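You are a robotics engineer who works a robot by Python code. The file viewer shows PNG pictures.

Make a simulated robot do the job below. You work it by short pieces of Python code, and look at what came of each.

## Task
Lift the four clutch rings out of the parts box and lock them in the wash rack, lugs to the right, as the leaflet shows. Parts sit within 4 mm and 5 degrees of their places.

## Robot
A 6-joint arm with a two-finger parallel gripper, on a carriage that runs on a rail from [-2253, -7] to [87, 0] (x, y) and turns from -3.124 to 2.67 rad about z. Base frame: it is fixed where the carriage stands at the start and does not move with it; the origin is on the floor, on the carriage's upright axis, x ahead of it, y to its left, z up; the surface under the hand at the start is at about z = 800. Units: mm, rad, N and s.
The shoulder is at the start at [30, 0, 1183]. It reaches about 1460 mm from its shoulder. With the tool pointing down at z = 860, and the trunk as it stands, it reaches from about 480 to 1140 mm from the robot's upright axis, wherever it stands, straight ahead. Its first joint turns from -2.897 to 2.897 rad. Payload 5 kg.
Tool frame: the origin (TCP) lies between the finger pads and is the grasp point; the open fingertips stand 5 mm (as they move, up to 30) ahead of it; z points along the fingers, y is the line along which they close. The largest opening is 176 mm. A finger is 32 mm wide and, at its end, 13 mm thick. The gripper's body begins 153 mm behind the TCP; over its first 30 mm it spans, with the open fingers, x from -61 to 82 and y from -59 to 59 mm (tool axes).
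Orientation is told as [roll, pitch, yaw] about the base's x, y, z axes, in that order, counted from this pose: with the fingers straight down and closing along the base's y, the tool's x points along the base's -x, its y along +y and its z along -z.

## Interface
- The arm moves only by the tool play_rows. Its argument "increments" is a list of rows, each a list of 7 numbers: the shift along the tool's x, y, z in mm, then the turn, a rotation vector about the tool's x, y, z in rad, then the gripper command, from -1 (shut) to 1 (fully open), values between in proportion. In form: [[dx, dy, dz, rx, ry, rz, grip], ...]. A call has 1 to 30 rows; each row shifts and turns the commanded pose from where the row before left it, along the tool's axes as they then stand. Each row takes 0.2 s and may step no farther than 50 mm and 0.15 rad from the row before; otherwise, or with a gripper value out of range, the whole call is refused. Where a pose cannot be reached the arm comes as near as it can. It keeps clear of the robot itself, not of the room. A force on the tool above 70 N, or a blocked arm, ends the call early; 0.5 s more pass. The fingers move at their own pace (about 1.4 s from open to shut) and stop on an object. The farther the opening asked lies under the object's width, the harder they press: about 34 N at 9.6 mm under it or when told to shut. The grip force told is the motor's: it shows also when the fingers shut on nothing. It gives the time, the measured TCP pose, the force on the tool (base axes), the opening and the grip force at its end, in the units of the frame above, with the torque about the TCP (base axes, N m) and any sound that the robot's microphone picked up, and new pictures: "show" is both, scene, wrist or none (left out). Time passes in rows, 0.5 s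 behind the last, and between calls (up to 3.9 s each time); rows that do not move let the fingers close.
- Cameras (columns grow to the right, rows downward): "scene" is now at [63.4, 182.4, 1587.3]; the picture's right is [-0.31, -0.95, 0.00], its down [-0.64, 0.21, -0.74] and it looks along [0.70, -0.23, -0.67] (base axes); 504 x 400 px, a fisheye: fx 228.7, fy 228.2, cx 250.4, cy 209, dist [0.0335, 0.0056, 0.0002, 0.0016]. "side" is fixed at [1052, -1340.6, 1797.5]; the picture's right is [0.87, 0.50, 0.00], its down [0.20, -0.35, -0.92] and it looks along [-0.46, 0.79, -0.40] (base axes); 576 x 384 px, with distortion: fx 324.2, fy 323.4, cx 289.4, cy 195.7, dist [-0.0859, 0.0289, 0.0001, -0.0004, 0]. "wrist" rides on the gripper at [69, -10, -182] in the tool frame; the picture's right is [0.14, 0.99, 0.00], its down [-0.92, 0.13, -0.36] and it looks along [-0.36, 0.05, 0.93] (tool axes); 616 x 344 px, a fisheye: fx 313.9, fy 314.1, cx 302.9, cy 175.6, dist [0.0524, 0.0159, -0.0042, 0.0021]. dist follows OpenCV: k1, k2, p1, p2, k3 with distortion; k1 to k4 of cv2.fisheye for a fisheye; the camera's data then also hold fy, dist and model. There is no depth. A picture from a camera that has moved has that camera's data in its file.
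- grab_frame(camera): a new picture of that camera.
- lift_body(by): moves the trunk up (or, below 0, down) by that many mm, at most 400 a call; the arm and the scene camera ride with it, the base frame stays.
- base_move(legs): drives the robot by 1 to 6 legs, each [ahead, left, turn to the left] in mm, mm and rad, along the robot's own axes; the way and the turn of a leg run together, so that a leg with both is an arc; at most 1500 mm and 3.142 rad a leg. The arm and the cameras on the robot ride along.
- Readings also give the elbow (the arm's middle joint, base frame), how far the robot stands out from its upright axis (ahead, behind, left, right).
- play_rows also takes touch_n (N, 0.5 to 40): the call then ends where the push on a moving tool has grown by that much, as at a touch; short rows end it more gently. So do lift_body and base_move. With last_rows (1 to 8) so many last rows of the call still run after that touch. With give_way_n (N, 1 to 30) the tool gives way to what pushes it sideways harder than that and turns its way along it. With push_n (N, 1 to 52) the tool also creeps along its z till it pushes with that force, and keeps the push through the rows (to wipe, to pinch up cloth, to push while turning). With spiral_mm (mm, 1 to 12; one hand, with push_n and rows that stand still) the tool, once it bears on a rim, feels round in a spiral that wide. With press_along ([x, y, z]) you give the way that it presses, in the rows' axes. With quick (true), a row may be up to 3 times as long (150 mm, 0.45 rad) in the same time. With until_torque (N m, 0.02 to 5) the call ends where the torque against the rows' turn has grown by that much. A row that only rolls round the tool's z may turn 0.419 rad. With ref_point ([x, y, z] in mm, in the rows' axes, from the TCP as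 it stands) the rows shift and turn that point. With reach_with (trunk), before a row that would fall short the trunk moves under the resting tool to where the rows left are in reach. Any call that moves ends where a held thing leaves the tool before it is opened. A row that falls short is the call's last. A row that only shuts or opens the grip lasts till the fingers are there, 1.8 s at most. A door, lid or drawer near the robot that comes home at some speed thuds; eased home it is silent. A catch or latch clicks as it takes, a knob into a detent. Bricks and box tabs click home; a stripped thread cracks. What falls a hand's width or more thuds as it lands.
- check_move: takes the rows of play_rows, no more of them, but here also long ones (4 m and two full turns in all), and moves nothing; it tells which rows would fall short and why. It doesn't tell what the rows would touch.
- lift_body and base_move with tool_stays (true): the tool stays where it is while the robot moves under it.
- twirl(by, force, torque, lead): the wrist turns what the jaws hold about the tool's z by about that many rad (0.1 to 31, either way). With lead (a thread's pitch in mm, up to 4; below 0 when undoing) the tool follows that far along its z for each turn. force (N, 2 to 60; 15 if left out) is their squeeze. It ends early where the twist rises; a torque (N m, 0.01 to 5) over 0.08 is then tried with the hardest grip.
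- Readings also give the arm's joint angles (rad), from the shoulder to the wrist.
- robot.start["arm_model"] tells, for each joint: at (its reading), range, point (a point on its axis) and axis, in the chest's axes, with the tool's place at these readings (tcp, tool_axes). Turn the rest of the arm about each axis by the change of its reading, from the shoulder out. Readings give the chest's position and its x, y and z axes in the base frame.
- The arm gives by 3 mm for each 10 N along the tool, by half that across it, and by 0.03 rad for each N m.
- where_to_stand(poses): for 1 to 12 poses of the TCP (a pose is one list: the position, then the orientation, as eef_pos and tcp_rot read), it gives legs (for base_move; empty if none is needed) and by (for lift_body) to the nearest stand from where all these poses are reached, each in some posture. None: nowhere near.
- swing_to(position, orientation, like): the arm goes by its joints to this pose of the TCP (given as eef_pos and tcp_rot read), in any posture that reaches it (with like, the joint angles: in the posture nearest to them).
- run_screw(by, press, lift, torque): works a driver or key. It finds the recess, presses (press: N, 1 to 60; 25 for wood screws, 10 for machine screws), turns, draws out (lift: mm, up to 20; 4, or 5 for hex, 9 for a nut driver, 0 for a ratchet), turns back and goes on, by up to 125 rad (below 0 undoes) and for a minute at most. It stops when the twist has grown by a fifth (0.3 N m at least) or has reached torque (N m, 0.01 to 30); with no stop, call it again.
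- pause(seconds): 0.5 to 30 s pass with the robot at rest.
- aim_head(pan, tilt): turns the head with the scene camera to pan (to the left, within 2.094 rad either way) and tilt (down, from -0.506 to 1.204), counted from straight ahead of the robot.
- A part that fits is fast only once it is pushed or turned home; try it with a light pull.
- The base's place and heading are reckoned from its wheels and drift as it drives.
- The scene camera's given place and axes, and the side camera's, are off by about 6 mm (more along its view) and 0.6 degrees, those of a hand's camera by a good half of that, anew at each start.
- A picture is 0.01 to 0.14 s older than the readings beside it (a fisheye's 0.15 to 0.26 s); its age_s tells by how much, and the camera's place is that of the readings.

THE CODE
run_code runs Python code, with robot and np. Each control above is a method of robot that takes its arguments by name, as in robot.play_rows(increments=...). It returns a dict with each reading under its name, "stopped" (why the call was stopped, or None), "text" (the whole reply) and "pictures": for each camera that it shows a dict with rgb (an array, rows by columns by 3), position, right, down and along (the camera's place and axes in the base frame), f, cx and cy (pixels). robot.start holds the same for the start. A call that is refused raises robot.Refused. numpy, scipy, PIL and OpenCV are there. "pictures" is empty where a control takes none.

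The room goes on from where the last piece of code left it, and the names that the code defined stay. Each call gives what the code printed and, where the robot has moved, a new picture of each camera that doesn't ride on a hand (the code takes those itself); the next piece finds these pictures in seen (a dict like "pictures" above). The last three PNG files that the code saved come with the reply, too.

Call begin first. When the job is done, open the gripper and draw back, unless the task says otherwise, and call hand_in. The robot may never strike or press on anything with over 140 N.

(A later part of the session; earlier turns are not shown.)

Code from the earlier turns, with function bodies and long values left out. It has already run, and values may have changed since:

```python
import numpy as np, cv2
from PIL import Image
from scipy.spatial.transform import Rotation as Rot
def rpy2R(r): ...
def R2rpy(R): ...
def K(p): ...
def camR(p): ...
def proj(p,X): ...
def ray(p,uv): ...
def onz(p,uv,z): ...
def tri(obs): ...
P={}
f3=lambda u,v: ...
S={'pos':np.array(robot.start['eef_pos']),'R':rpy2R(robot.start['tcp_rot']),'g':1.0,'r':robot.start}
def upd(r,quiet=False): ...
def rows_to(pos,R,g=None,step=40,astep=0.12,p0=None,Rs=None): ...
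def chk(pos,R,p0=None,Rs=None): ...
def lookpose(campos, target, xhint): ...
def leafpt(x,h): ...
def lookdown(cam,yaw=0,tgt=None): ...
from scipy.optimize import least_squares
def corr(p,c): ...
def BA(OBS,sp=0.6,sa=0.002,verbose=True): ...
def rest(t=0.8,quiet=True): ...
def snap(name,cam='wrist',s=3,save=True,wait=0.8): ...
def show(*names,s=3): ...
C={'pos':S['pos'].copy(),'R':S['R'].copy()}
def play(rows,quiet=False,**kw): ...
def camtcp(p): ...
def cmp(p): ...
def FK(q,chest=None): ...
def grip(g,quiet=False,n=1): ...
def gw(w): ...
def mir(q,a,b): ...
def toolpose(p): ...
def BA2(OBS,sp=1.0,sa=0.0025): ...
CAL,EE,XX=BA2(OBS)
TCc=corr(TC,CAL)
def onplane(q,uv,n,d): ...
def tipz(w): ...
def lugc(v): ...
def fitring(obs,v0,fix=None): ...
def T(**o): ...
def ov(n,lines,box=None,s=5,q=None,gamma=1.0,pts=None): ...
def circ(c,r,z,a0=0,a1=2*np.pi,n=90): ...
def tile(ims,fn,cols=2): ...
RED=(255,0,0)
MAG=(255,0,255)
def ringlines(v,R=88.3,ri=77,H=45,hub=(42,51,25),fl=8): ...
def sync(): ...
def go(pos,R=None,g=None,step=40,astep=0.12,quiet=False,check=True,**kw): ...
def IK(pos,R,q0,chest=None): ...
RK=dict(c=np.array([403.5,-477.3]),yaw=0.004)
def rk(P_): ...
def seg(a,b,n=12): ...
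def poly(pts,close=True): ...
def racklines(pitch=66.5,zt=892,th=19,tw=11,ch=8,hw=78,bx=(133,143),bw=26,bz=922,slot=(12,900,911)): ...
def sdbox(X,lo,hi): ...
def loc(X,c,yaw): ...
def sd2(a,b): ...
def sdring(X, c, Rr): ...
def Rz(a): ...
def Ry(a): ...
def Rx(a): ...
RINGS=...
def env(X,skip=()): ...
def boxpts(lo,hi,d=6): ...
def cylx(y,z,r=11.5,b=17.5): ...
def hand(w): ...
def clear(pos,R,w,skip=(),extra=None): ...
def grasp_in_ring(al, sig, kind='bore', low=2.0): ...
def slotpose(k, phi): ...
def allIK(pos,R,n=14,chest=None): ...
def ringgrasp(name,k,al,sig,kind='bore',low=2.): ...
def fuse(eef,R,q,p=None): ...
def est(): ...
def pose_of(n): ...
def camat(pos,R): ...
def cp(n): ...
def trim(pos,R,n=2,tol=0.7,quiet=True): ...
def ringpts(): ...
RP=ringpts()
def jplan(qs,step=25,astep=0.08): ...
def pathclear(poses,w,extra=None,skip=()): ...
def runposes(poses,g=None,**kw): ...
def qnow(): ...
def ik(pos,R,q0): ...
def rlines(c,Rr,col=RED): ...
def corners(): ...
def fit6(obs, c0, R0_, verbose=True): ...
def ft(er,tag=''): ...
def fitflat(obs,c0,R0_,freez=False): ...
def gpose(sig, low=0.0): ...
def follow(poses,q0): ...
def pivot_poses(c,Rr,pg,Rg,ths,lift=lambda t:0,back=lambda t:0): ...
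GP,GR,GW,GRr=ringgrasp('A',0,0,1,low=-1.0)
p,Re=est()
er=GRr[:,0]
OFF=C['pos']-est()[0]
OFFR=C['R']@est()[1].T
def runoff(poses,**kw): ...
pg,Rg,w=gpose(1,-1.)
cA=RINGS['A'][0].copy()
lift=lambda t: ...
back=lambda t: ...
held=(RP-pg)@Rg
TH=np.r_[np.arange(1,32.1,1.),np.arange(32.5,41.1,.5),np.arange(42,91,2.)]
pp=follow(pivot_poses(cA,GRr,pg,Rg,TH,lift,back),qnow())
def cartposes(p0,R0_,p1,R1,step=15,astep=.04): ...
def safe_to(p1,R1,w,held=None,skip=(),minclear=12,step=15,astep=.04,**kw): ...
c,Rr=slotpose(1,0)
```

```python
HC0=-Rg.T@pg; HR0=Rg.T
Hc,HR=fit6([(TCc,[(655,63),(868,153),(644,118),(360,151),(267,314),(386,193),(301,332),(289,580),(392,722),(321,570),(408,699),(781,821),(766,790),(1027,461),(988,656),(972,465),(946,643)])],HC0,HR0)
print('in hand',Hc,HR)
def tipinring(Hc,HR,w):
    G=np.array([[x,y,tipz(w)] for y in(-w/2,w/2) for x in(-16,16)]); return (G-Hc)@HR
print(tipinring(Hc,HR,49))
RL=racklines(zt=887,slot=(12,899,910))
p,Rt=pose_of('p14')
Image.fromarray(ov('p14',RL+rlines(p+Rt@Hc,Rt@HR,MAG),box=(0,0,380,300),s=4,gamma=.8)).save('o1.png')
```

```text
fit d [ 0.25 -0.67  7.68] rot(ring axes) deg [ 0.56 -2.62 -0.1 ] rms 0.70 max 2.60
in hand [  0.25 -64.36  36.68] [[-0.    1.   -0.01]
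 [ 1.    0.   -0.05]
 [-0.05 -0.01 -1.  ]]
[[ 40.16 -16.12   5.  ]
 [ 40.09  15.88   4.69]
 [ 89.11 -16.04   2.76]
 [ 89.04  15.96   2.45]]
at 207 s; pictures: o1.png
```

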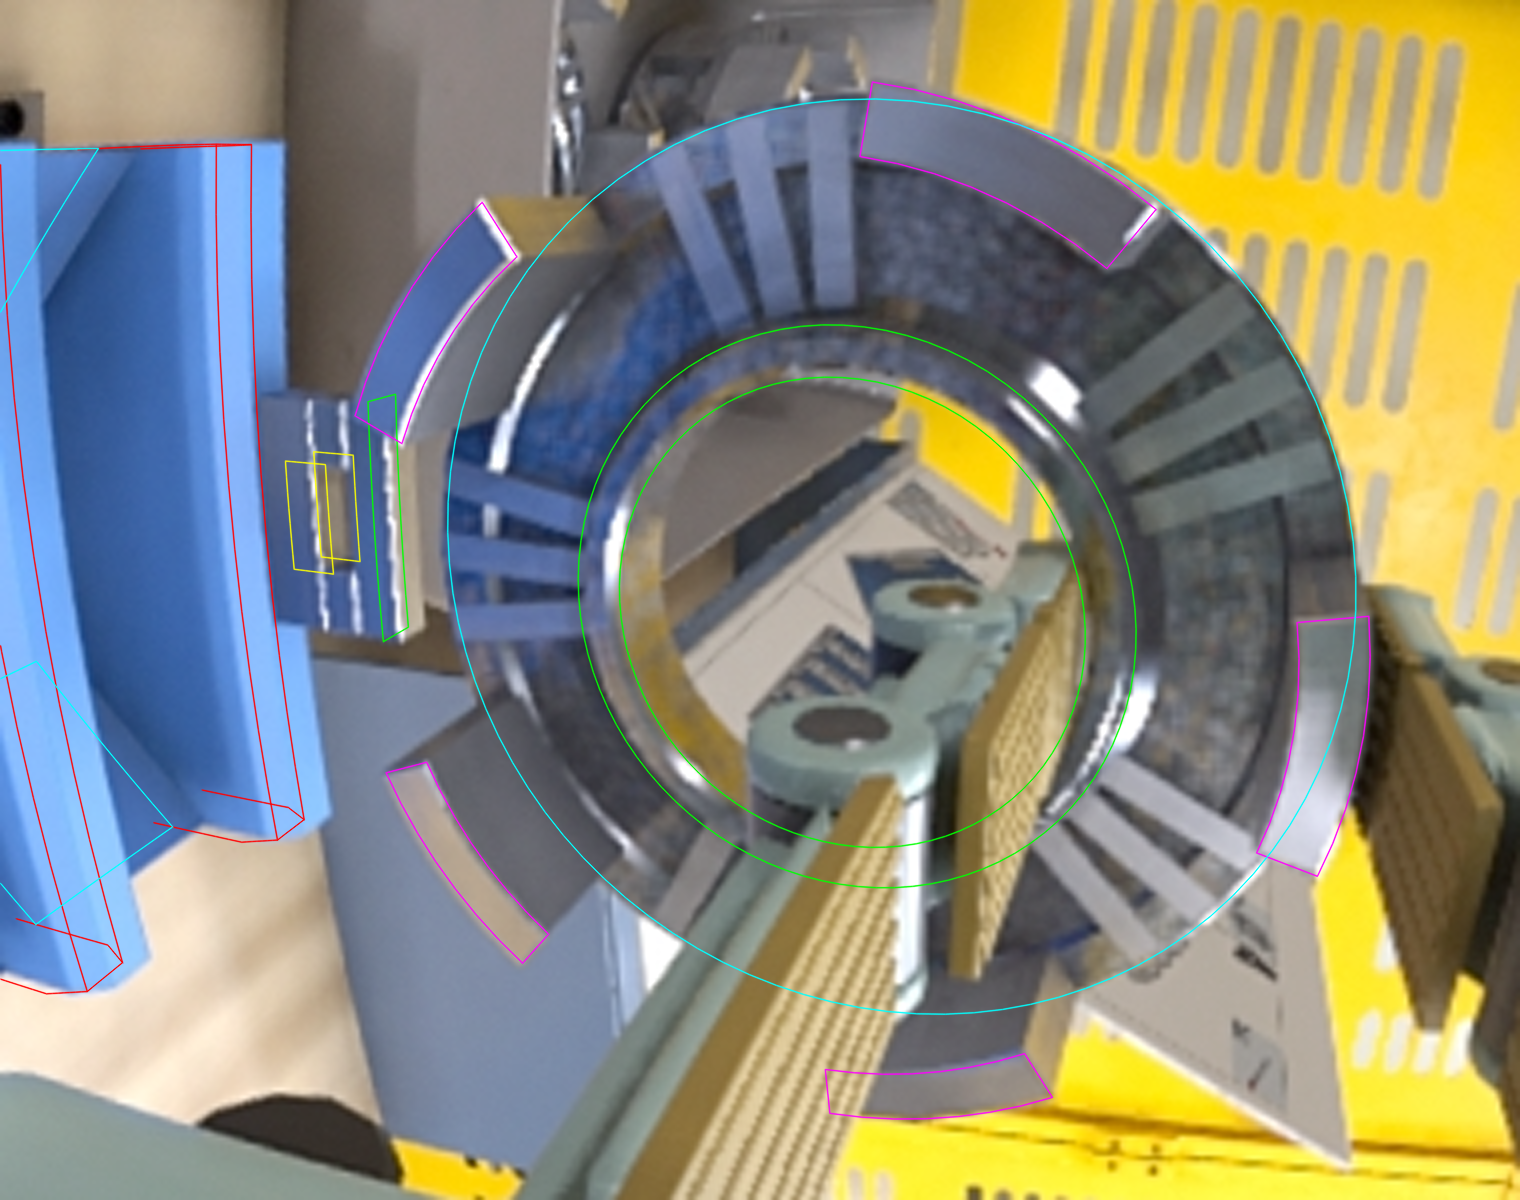

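```python
from scipy.ndimage import map_coordinates, gaussian_filter
def rack_edges(m):
    cx,cy,yaw,pitch,th,tw,zt,ch,hw,vz,vlo,bx0,bx1,bw,bz=m
    E=[]
    for k in range(5):
        x=(k-2)*pitch
        for s in(-1,1):
            outer=(k==0 and s<0) or (k==4 and s>0)
            if outer:
                for a,b in((-hw,-bw-2),(bw+2,hw)): E.append(([x+s*th/2,a,zt],[x+s*th/2,b,zt]))
            else:
                E.append(([x+s*tw/2,-hw,zt],[x+s*tw/2,hw,zt])); E.append(([x+s*th/2,-hw,zt-ch],[x+s*th/2,hw,zt-ch]))
                for y in(-hw,hw): E.append(([x+s*th/2,y,vz+hw+2],[x+s*th/2,y,zt-ch]))
        for y in(-hw,hw): E.append(([x-tw/2,y,zt],[x+tw/2,y,zt]))
    for k in range(4):
        x0=(k-2)*pitch+th/2; x1=x0+pitch-th
        for s in(-1,1):
            E.append(([x0,s*hw,vz+hw],[x1,s*hw,vz+hw])); E.append(([x0,s*vlo,vz+vlo],[x1,s*vlo,vz+vlo]))
    for s in(-1,1):
        for x in(bx0,bx1): E.append(([s*x,-bw,bz],[s*x,bw,bz]))
        for y in(-bw,bw): E.append(([s*bx0,y,bz],[s*bx1,y,bz])); E.append(([s*bx0,y,zt+2],[s*bx0,y,bz]))
    E=np.array(E,float); return E
M0=np.array([403.5,-477.3,.004,66.5,19,11,888,8,78,778.5,40,133,143,26,922.])
def m2w(m,X):
    c,s=np.cos(m[2]),np.sin(m[2]); return np.c_[m[0]+c*X[:,0]-s*X[:,1],m[1]+s*X[:,0]+c*X[:,1],X[:,2]]
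def rack_occl(m,Xl,cam):
    cl=loc(cam[None],m[:2],m[2])[0]; d=cl-Xl; d/=np.linalg.norm(d,axis=1)[:,None]; occ=np.zeros(len(Xl),bool)
    for t in np.arange(2,140,2.):
        Y=Xl+d*t; xk=np.abs((Y[:,0]+m[3]/2)%m[3]-m[3]/2)
        occ|=(np.abs(Y[:,0])<143)&(np.abs(Y[:,1])<m[8]-.3)&(((xk<m[4]/2-.3)&(Y[:,2]<m[6]-.3-np.maximum(0,xk-m[5]/2)*m[7]/((m[4]-m[5])/2)))|((Y[:,2]<m[9]+np.abs(Y[:,1])-.5)&(np.abs(Y[:,1])>m[10])))
        occ|=(np.abs(np.abs(Y[:,0])-138)<4.7)&(np.abs(Y[:,1])<m[13]-.3)&(Y[:,2]<m[14]-.3)
    return occ
def handmask(w,extra=None):
    F,B=hand(w); M=np.zeros((344,616),np.uint8); G=F[F[:,2]>-150]
    if extra is not None: G=np.vstack([G,extra])
    for uv in proj(TCc,G): cv2.circle(M,(int(uv[0]),int(uv[1])),10,1,-1)
    cv2.fillPoly(M,[np.array([[0,262],[100,292],[200,314],[300,326],[450,331],[616,318],[616,344],[0,344]])],1); return M>0
def edge_meas(n,q,A,B,mask,rng_=2.5):
    im=gaussian_filter(P[n]['rgb'].astype(float),(.6,.6,0)); a=proj(q,A); t=proj(q,B)-a; t/=np.linalg.norm(t,axis=1)[:,None]+1e-9; nn=np.c_[-t[:,1],t[:,0]]
    ds=np.arange(-rng_-.5,rng_+.51,.125); U=a[:,None]+nn[:,None]*ds[None,:,None]
    v=np.stack([sum(map_coordinates(im[...,c],[U[...,1]+o*t[:,1:2],U[...,0]+o*t[:,0:1]],order=1,mode='nearest') for o in(-1,0,1))/3 for c in range(3)],-1)
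    g=np.linalg.norm(v[:,8:]-v[:,:-8],axis=-1); dd=ds[4:-4]; gw_=g*np.exp(-.5*(dd/(rng_*1.2))**2); i=gw_.argmax(1)
    ok=(i>0)&(i<len(dd)-1)&(g.max(1)>5)&(a[:,0]>3)&(a[:,0]<612)&(a[:,1]>3)&(a[:,1]<340)
    ok&=~mask[np.clip(a[:,1].astype(int),0,343),np.clip(a[:,0].astype(int),0,615)]
    return a+nn*dd[i][:,None],nn,ok
def esamples(m):
    E=rack_edges(m); E0=rack_edges(M0); A=[];B=[]
    for (a,b),(a0,b0) in zip(E,E0):
        n=int(np.clip(np.linalg.norm(b0-a0)/7,3,14))
        for t in (np.arange(n)+1)/(n+1): A.append(a+(b-a)*t); B.append(a+(b-a)*(t+.01))
    return np.array(A),np.array(B)
def fitrack(views,m,iters=4):
    e=np.zeros((len(views),6)); base=[cp(n) if n not in EE else camat(*pose_of(n)) for n in views]
    for it in range(iters):
        A,B=esamples(m); D=[]
        for j,n in enumerate(views):
            q=corr(base[j],e[j]); u,nn,ok=edge_meas(n,q,m2w(m,A),m2w(m,B),handmask(P[n]['open']),2.5 if it<2 else 1.5); ok&=~rack_occl(m,A,q['position']); D.append((u[ok],nn[ok],ok))
        def res(v):
            mm=v[:15]; ee=v[15:].reshape(-1,6); X=m2w(mm,esamples(mm)[0])
            return np.concatenate([(ee[:,:3]/.7).ravel(),(ee[:,3:]/.0015).ravel()]+[((proj(corr(base[j],ee[j]),X[ok])-u)*nn).sum(1)/.5 for j,(u,nn,ok) in enumerate(D)])
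        s=least_squares(res,np.r_[m,e.ravel()],loss='soft_l1',x_scale='jac',max_nfev=12); m=s.x[:15]; e=s.x[15:].reshape(-1,6)
        print(np.round(m[2],4),m,'med',np.median(np.abs(s.fun))*.5)
    return m,e
V=['a1','a2','a3','a4','a5','a6','c1','g176']
MR,eV=fitrack(V,M0.copy())
print(np.c_[eV[:,:3],eV[:,3:]*1e3])
```

```text
0.0041 [ 403.63 -477.39    0.     67.07   19.2    12.41  889.58    8.44   78.5   781.74   39.89  132.48  142.83   25.97  922.15] med 0.4033261785481689
0.0042 [ 403.56 -477.33    0.     67.78   20.07   12.5   888.5     8.69   78.8   780.65   39.99  132.32  142.73   25.84  922.08] med 0.3603113008175613
0.004 [ 403.82 -477.4     0.     68.13   20.73   12.21  887.83    8.46   78.92  780.1    40.06  132.24  142.72   25.79  922.14] med 0.22283431599639572
0.0038 [ 403.9  -477.44    0.     68.43   21.22   12.03  887.13    8.25   79.08  779.27   40.13  132.33  142.81   25.79  921.95] med 0.19070770332976053
[[ 0.26  0.1   0.03  3.19 -0.9   0.2 ]
 [ 0.19 -0.23  0.34 -0.4  -0.05 -0.28]
 [-0.49  0.2  -0.61  0.9  -1.37 -1.  ]
 [-0.47  0.27  0.1   0.5  -2.71 -0.44]
 [ 0.59 -0.03  0.02  0.6  -1.69 -0.06]
 [ 0.87 -0.89  0.93  2.9   1.07  0.47]
 [ 0.94  0.59 -0.46  5.43  0.06  0.33]
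 [ 0.28  0.27 -0.58  0.21 -2.63 -0.13]]
at 207 s; pictures: none, as the robot has not moved
```

```python
MR,eV=fitrack(V,MR,5)
print(np.c_[eV[:,:3],eV[:,3:]*1e3])
def RLm(m): return [(m2w(m,seg(a,b)),RED) for a,b in rack_edges(m)]
def solvecam(n,extra=None,sp=2.,sa=.006,m=None):
    m=MR if m is None else m
    q0=cp(n); e=np.zeros(6); A,B=esamples(m); X=m2w(m,A); mask=handmask(P[n]['open'],extra)
    for rr in(4,3,2,1.5):
        q=corr(q0,e); u,nn,ok=edge_meas(n,q,X,m2w(m,B),mask,rr); ok&=~rack_occl(m,A,q['position'])
        s=least_squares(lambda v:np.r_[v[:3]/sp,v[3:]/sa,((proj(corr(q0,v),X[ok])-u[ok])*nn[ok]).sum(1)/.7],e,loss='soft_l1',x_scale='jac'); e=s.x
    q=corr(q0,e); Rt=camR(q).T@camR(TCc); pt=q['position']-Rt@TCc['position']; p0,R0_=pose_of(n)
    print(n,'n',ok.sum(),'med',np.median(np.abs(s.fun))*.7,'tool corr',pt-p0,Rot.from_matrix(Rt@R0_.T).as_rotvec()*1e3)
    return q,pt,Rt
q14,pt,Rt=solvecam('p14',RP@HR.T+Hc)
Image.fromarray(ov('p14',RLm(MR),q=q14,box=(0,0,200,300),s=5,gamma=.8)).save('o1.png')
tile([ov(n,RLm(MR),s=4) for n in ['a6','c1']],'o2.png',1)
```

```text
0.0038 [ 403.84 -477.42    0.     68.57   21.45   12.1   886.94    8.35   79.15  778.88   40.17  132.59  142.94   25.88  921.47] med 0.23034447877440117
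0.0036 [ 403.91 -477.36    0.     68.57   21.5    12.07  887.12    8.38   79.11  779.17   40.15  132.46  142.83   25.83  921.78] med 0.23358569898633408
0.0037 [ 403.89 -477.48    0.     68.64   21.63   12.    886.92    8.31   79.14  778.92   40.16  132.51  142.92   25.84  921.68] med 0.17400705168955355
0.0037 [ 403.87 -477.51    0.     68.65   21.68   11.99  886.95    8.32   79.13  778.95   40.16  132.48  142.92   25.83  921.71] med 0.15149683638477282
0.0037 [ 403.87 -477.49    0.     68.65   21.71   11.99  886.98    8.33   79.13  778.99   40.16  132.45  142.9    25.82  921.74] med 0.13777006938827724
[[ 0.46  0.09 -0.05  3.47  0.08 -0.1 ]
 [ 0.3  -0.09  0.21 -0.87  0.4  -0.38]
 [-0.43  0.08 -0.67  0.69 -1.26 -0.88]
 [-0.35  0.29  0.35  0.2  -2.24 -0.51]
 [ 0.83 -0.07 -0.01  0.71 -0.99 -0.13]
 [ 0.94 -0.88  0.87  2.93  1.02  0.47]
 [ 1.1   0.75 -0.32  5.32  0.01  0.62]
 [ 0.16  0.22 -0.71  0.03 -2.96 -0.04]]
p14 n 92 med 0.16318196912630056 tool corr [-2.51  0.05 -2.33] [ 3.07  2.34 -2.24]
at 207 s; pictures: o1.png, o2.png
```

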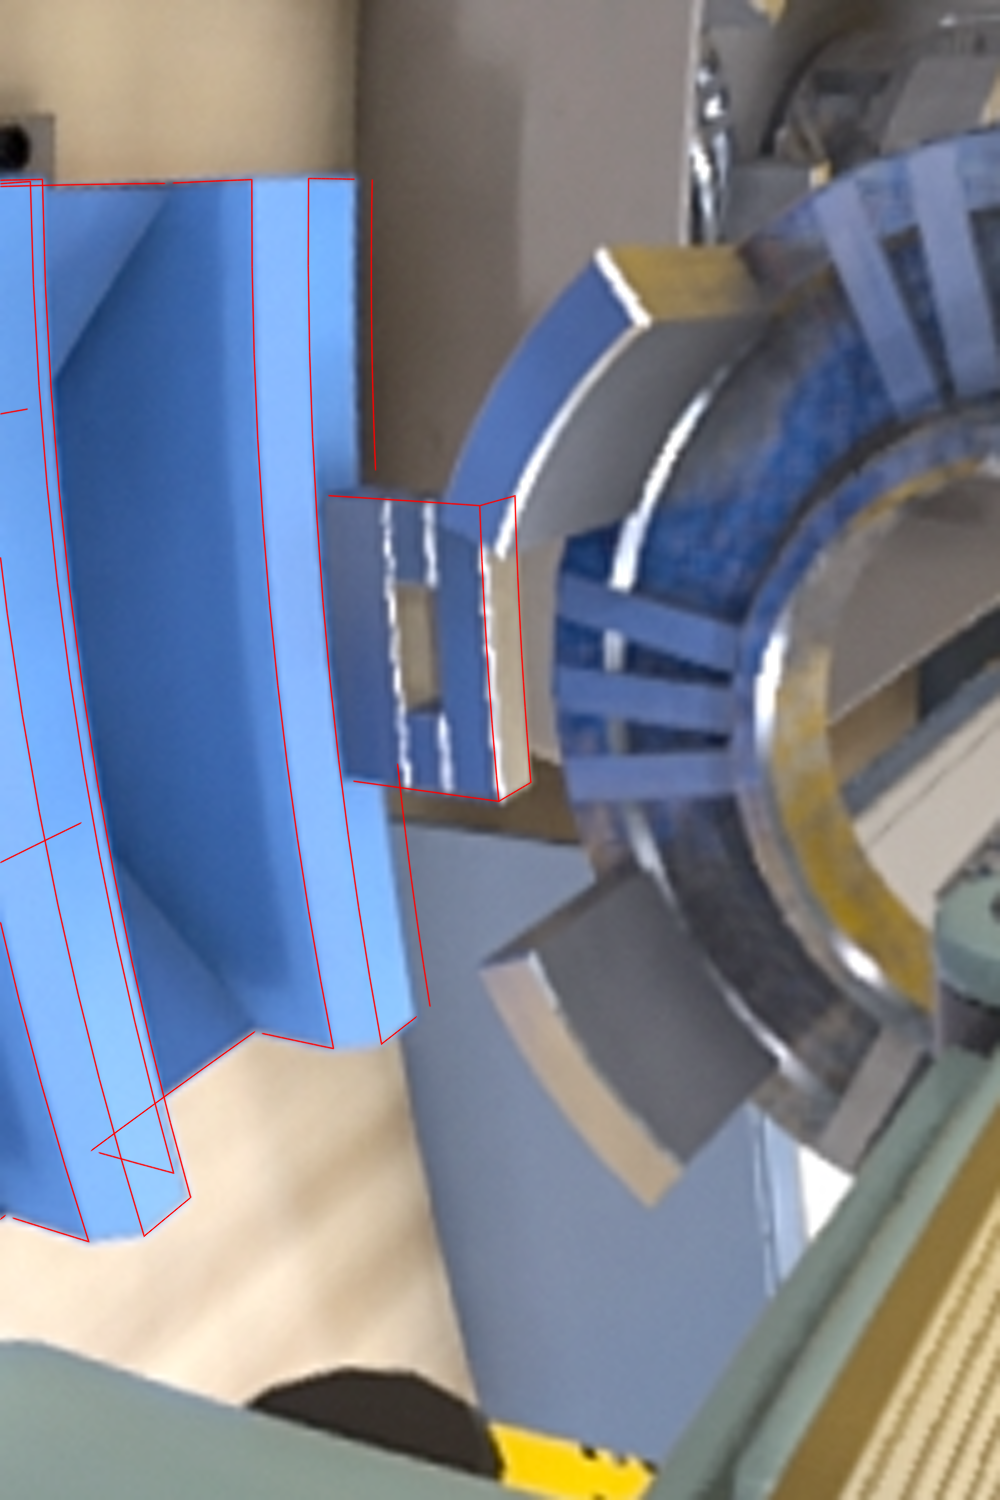

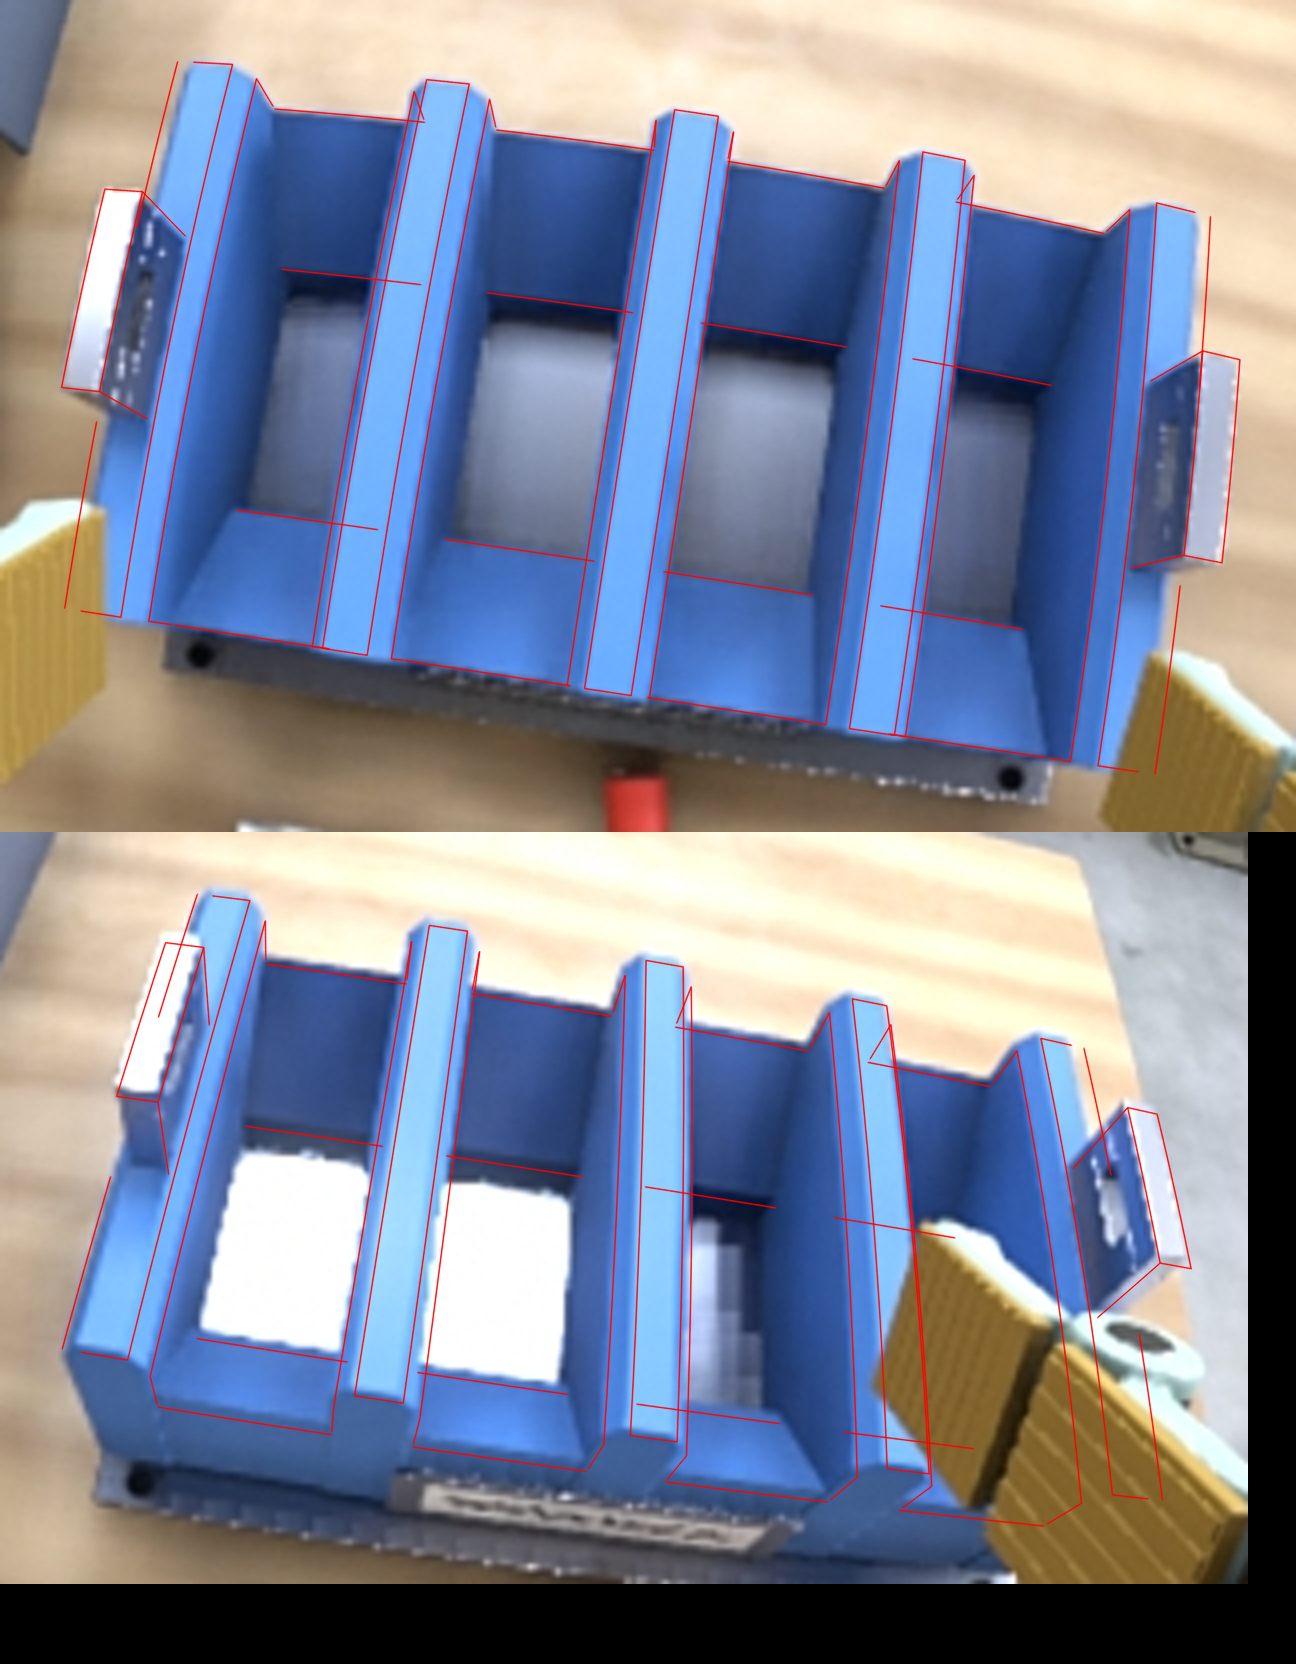

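```python
RK['c']=MR[:2].copy(); RK['yaw']=MR[2]; PITCH=68.65; ZC=903.5
_env=env
def env(X,skip=()):
    D=_env(X,skip); Y=loc(X,RK['c'],RK['yaw'])
    if 'rack' in D:
        xk=np.abs((Y[:,0]+PITCH/2)%PITCH-PITCH/2)
        d=np.maximum.reduce([xk-10.85,Y[:,2]-887,(Y[:,2]-887)*.504+(xk-6)*.864,np.abs(Y[:,1])-79.1,np.abs(Y[:,0])-143])
        D['rack']=np.minimum(d,sdbox(Y,[-143,-95,790],[143,95,805]))
    return D
def slotpose(k,phi=0):
    c=rk([(2.5-k)*PITCH+22,0,ZC])[0]; a=np.array([-1.,0,0]); er=np.array([0,np.sin(phi),np.cos(phi)])
    return c,Rz(RK['yaw'])@np.c_[er,np.cross(a,er),a]
def toolfor(c,Rr): Rt=Rr@HR.T; return c-Rt@Hc,Rt
held=RP@HR.T+Hc
c,Rr=slotpose(1)
for dz in(0,5,10,15,20): p,Rt=toolfor(c+[0,0,dz],Rr); print(dz,p,clear(p,Rt,49))
def adjust(pt,Rt,p1,R1,**kw):   # true pose (pt,Rt) -> wanted (p1,R1)
    return go(C['pos']+p1-pt,R1@Rt.T@C['R'],**kw)
p1,R1=toolfor(c+[0,0,85],Rr)
adjust(pt,Rt:=camR(q14).T@camR(TCc),p1,R1,step=8,astep=.02)
snap('p15',save=False,wait=1.2); q,pt,Rt=solvecam('p15',held)
def ringerr(pt,Rt,k):
    c,Rr=slotpose(k); cc=pt+Rt@Hc; print('ring centre err',cc-c,'rot deg',np.degrees(Rot.from_matrix(Rt@HR@Rr.T).as_rotvec())); 
ringerr(pt,Rt,1); ringerr(*pose_of('p15'),1)
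Image.fromarray(ov('p15',RLm(MR)+rlines(pt+Rt@Hc,Rt@HR,MAG),q=q,box=(0,0,380,320),s=4,gamma=.8)).save('o1.png')
```

```text
0 [ 495.15 -476.94  969.47] [(-2.2, 'b:brk'), (15.9, 'f:brk'), (29.4, 'b:rack'), (30.7, 'f:rack')]
5 [ 495.15 -476.94  974.47] [(2.8, 'b:brk'), (19.0, 'f:brk'), (34.4, 'b:rack'), (35.5, 'f:rack')]
10 [ 495.15 -476.94  979.47] [(7.8, 'b:brk'), (22.9, 'f:brk'), (37.4, 'b:rack'), (40.5, 'f:rack')]
15 [ 495.15 -476.94  984.47] [(12.8, 'b:brk'), (27.1, 'f:brk'), (39.9, 'b:rack'), (45.5, 'f:rack')]
20 [ 495.15 -476.94  989.47] [(17.8, 'b:brk'), (31.6, 'f:brk'), (44.2, 'b:rack'), (50.5, 'f:rack')]
t 208.8 pos [498.1, -477.1, 1057.5] rot [1.527, -0.005, -1.574] F [0.1, 1.3, -20.1] T [0.05, 0.42, -0.02] open 49.0 gf 33.7 stop None
    {'joint angles': [1.293, 0.918, 0.0, 2.423, 1.854, 1.585, -1.766], "joints allow a turn about the tool's z of": [4.712, -1.222]}
p15 n 46 med 0.2386743609092707 tool corr [ 0.04 -0.56 -1.41] [  6.6  -16.08   0.53]
ring centre err [ 4.88  0.23 88.49] rot deg [ 0.09 -1.03  0.28]
ring centre err [ 3.79  0.33 89.34] rot deg [-0.29 -0.11  0.25]
at 210 s; pictures: scene, side, o1.png
```

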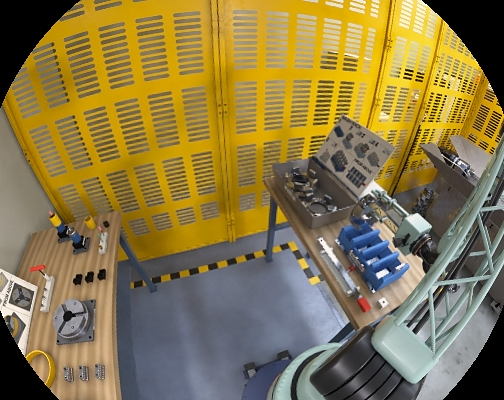

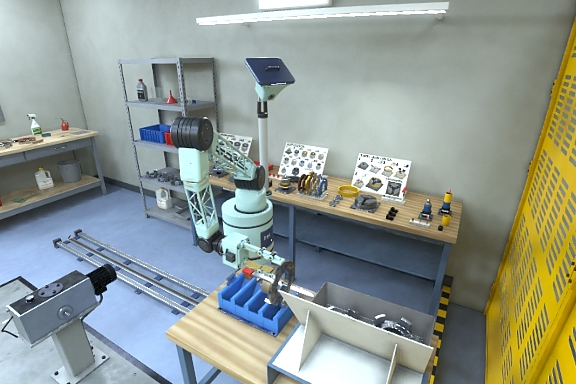

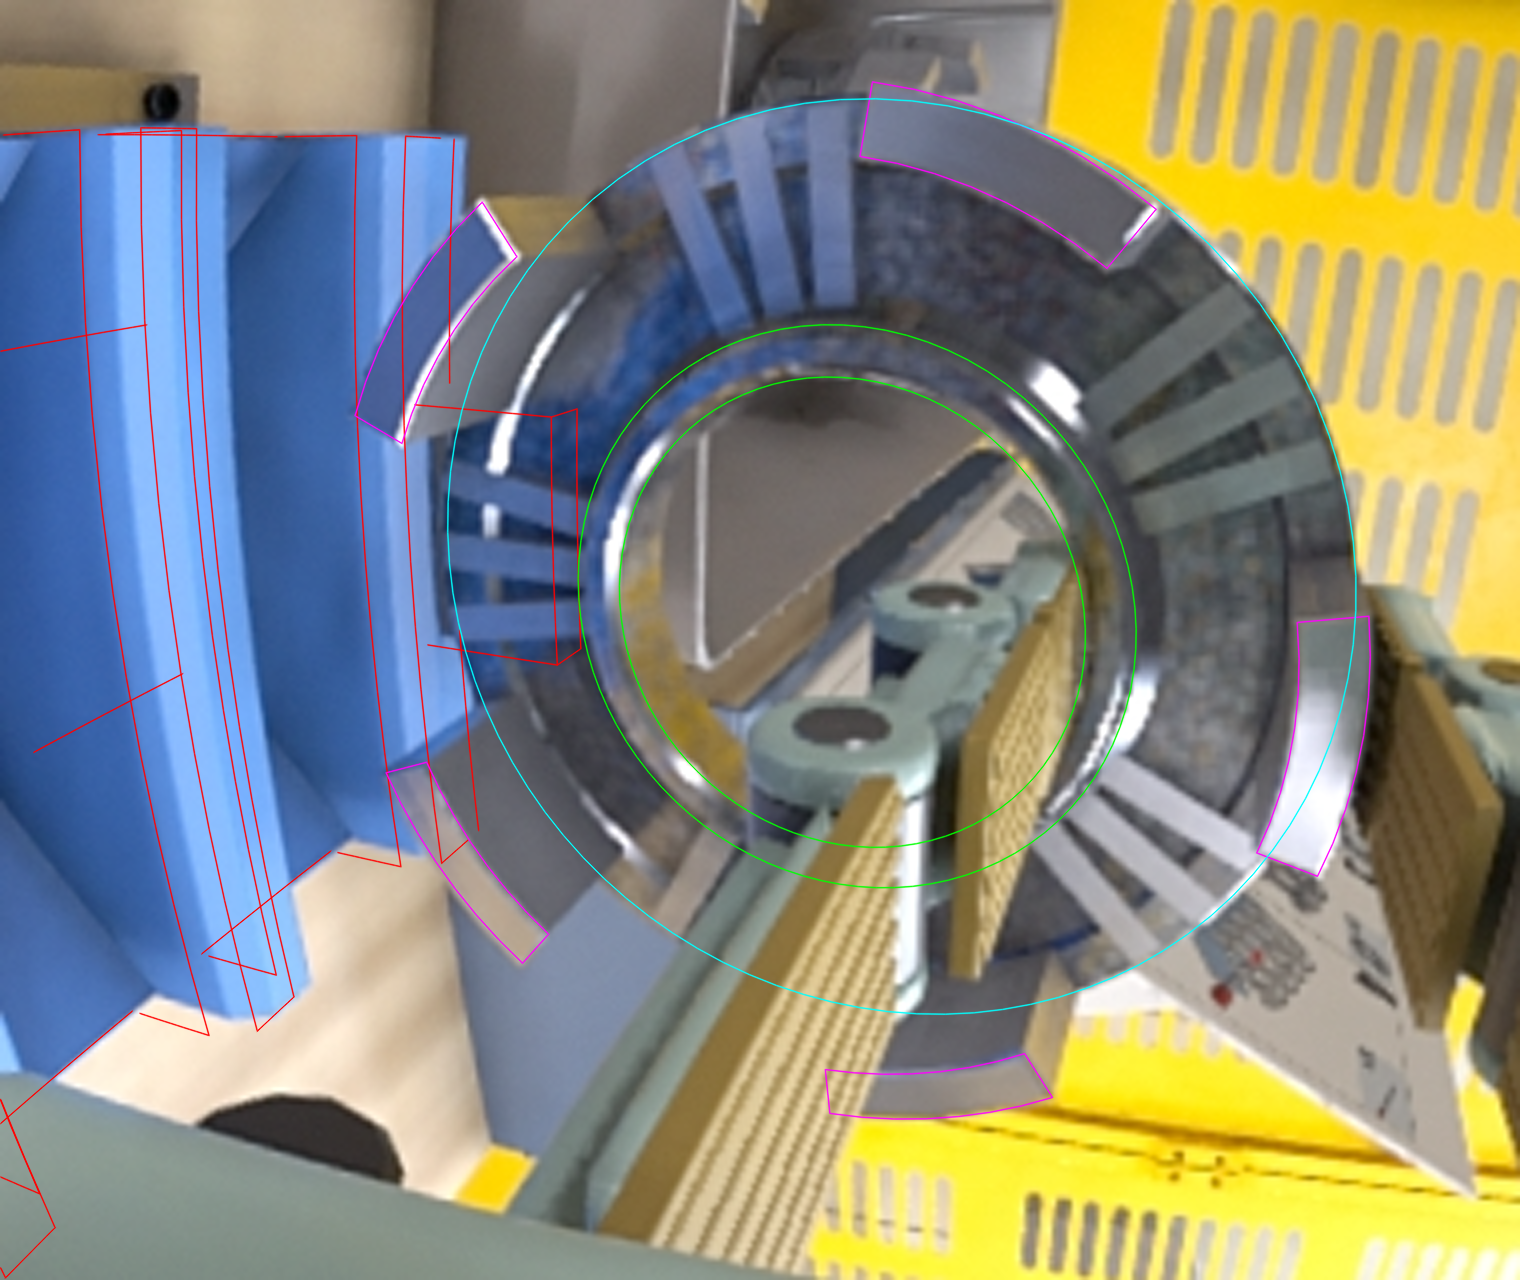

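```python
def solvecam(n,extra=None,sp=2.,sa=.005,m=None,starts=None,verbose=True):
    m=MR if m is None else m
    q0=cp(n); A,B=esamples(m); X=m2w(m,A); XB=m2w(m,B); mask=handmask(P[n]['open'],extra); vis=~rack_occl(m,A,q0['position'])
    for k_,(c_,R_) in RINGS.items():
        if k_.startswith('S'):
            d=q0['position']-X; d/=np.linalg.norm(d,axis=1)[:,None]
            for t in np.arange(0,200,3.): vis&=sdring(X+d*t,c_,R_)>2
    best=None
    for st in (starts if starts is not None else [[dx,0,dz] for dx in(-3,0,3) for dz in(-5,-2.5,0,2.5)]):
        e=np.r_[camR(q0)@np.array(st,float),0,0,0]
        for rr in(2.5,2,1.5):
            q=corr(q0,e); u,nn,ok=edge_meas(n,q,X,XB,mask,rr); ok&=vis
            s=least_squares(lambda v:np.r_[v[:3]/sp,v[3:]/sa,((proj(corr(q0,v),X[ok])-u[ok])*nn[ok]).sum(1)/.7],e,loss='soft_l1',x_scale='jac'); e=s.x
        sc=np.exp(-.5*(s.fun[6:]*.7/.5)**2).sum()-.5*(s.fun[:6]**2).sum()
        if best is None or sc>best[0]: best=(sc,e,ok.sum(),np.median(np.abs(s.fun))*.7)
    sc,e,no,med=best
    q=corr(q0,e); Rt=camR(q).T@camR(TCc); pt=q['position']-Rt@TCc['position']; p0,R0_=pose_of(n)
    if verbose: print(n,'score %.0f n %d med %.2f'%(sc,no,med),'tool corr',pt-p0,Rot.from_matrix(Rt@R0_.T).as_rotvec()*1e3)
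    return q,pt,Rt
solvecam('p14',held)
q,pt,Rt=solvecam('p15',held); ringerr(pt,Rt,1)
Image.fromarray(ov('p15',RLm(MR),q=q,box=(0,0,200,320),s=4,gamma=.8)).save('o1.png')
```

```text
p14 score 80 n 92 med 0.13 tool corr [-2.34  0.26 -2.38] [ 2.11  3.22 -1.93]
p15 score 67 n 78 med 0.18 tool corr [-2.23 -0.08 -2.87] [ 2.88  2.29 -0.78]
ring centre err [ 1.4   0.42 86.4 ] rot deg [-0.12  0.02  0.21]
at 210 s; pictures: o1.png
```

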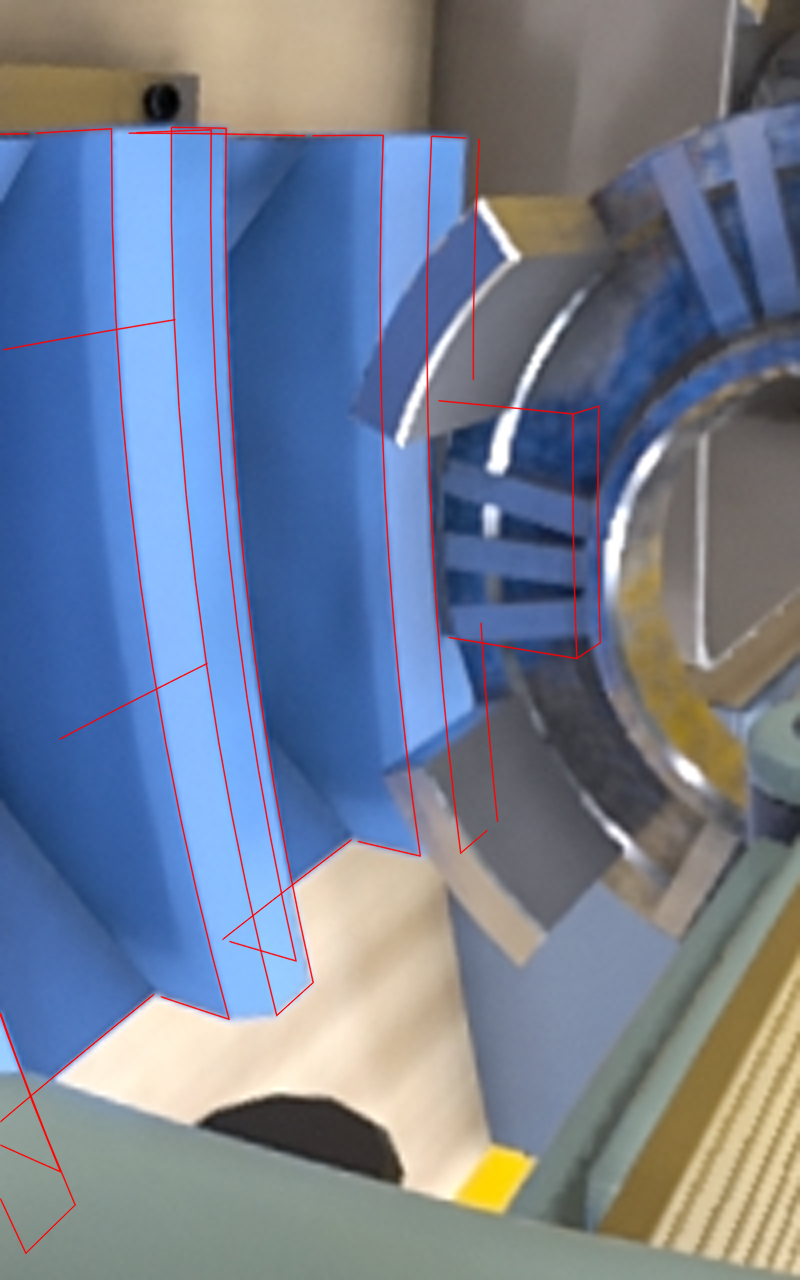

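```python
TCORR=np.array([-2.3,0,-2.6])
def fw(tag=''):
    r=S['r']; print(tag,'pos',est()[0],'F',r.get('mean force',r['wrist_force']),'T',r['ft_torque'],'open',r['opening'],r['stopped'] or '')
p1,R1=toolfor(c+[0,0,80],Rr); adjust(pt,Rt,p1,R1,step=3,quiet=True)
for dz in(25,20,21):
    r=go(C['pos']-[0,0,dz],step=3,touch_n=8,quiet=True); rest(.6); fw()
    if r['stopped']: break
snap('p16',save=False); q,pt,Rt=solvecam('p16',held); ringerr(pt,Rt,1); show('p16')
```

```text
pos [ 495.93 -476.48 1025.87] F [0.4, -0.03, -19.61] T [0.09, -0.43, -0.18] open 49.0 
 pos [ 496.62 -477.14 1005.97] F [-0.05, -0.26, -19.25] T [0.04, 0.38, 0.04] open 49.0 
 pos [ 496.55 -477.24  984.73] F [0.26, -0.04, -19.64] T [0.02, 0.41, 0.04] open 49.0 
p16 score 48 n 62 med 0.29 tool corr [-2.65  0.08 -2.14] [ 2.28  0.75 -0.92]
ring centre err [-1.13 -0.59 13.7 ] rot deg [-0.27  0.02  0.2 ]
at 219 s; pictures: scene, side, p16.png
```

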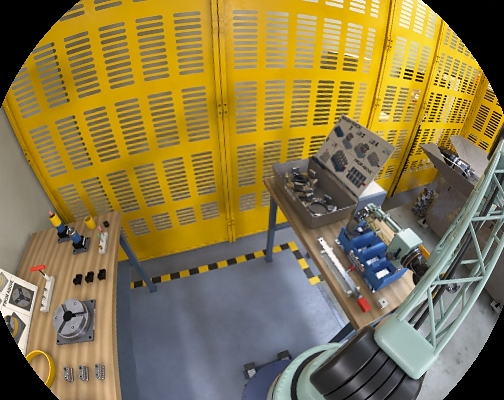

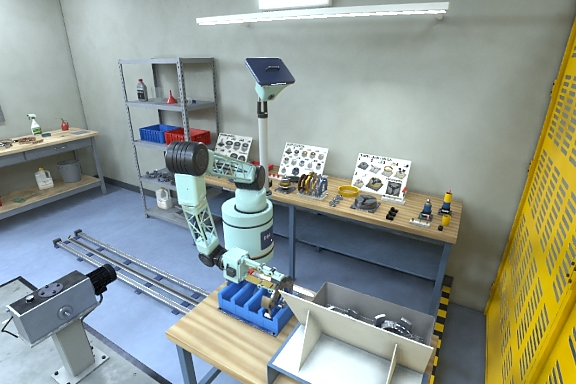

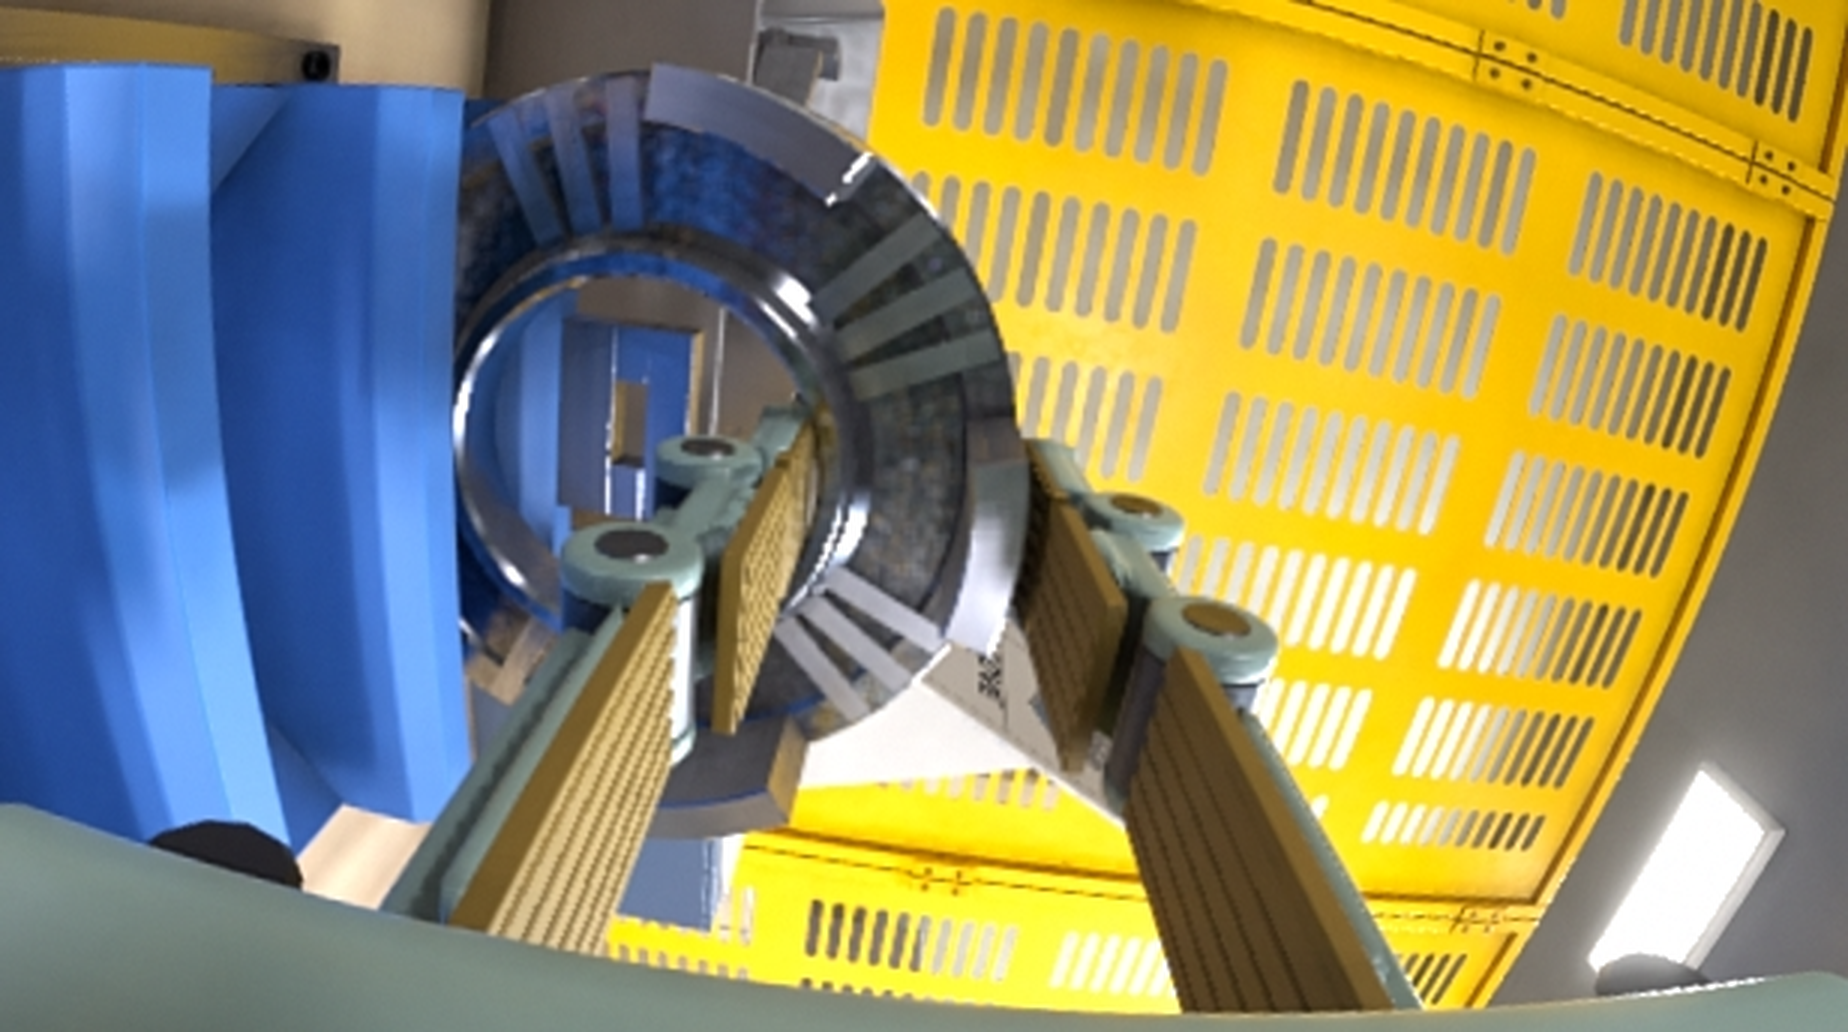

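```python
for ws in([50,54,58,62],[66,70,74],[78,82,86]):
    play([[0,0,.15,0,0,0,gw(w_)] for w_ in ws],quiet=True); rest(.6); fw()
snap('p17')
```

```text
pos [ 497.61 -476.93  982.99] F [0.85, 1.61, -16.1] T [0.07, 0.12, 0.03] open 63.8 
 pos [ 496.97 -477.55  984.4 ] F [-0.19, 0.47, -0.07] T [0.0, 0.0, 0.02] open 73.5 
 pos [ 497.85 -478.31  984.25] F [0.04, 0.07, 0.01] T [0.01, 0.03, -0.03] open 86.6
at 228 s; pictures: scene, side, p17.png
```

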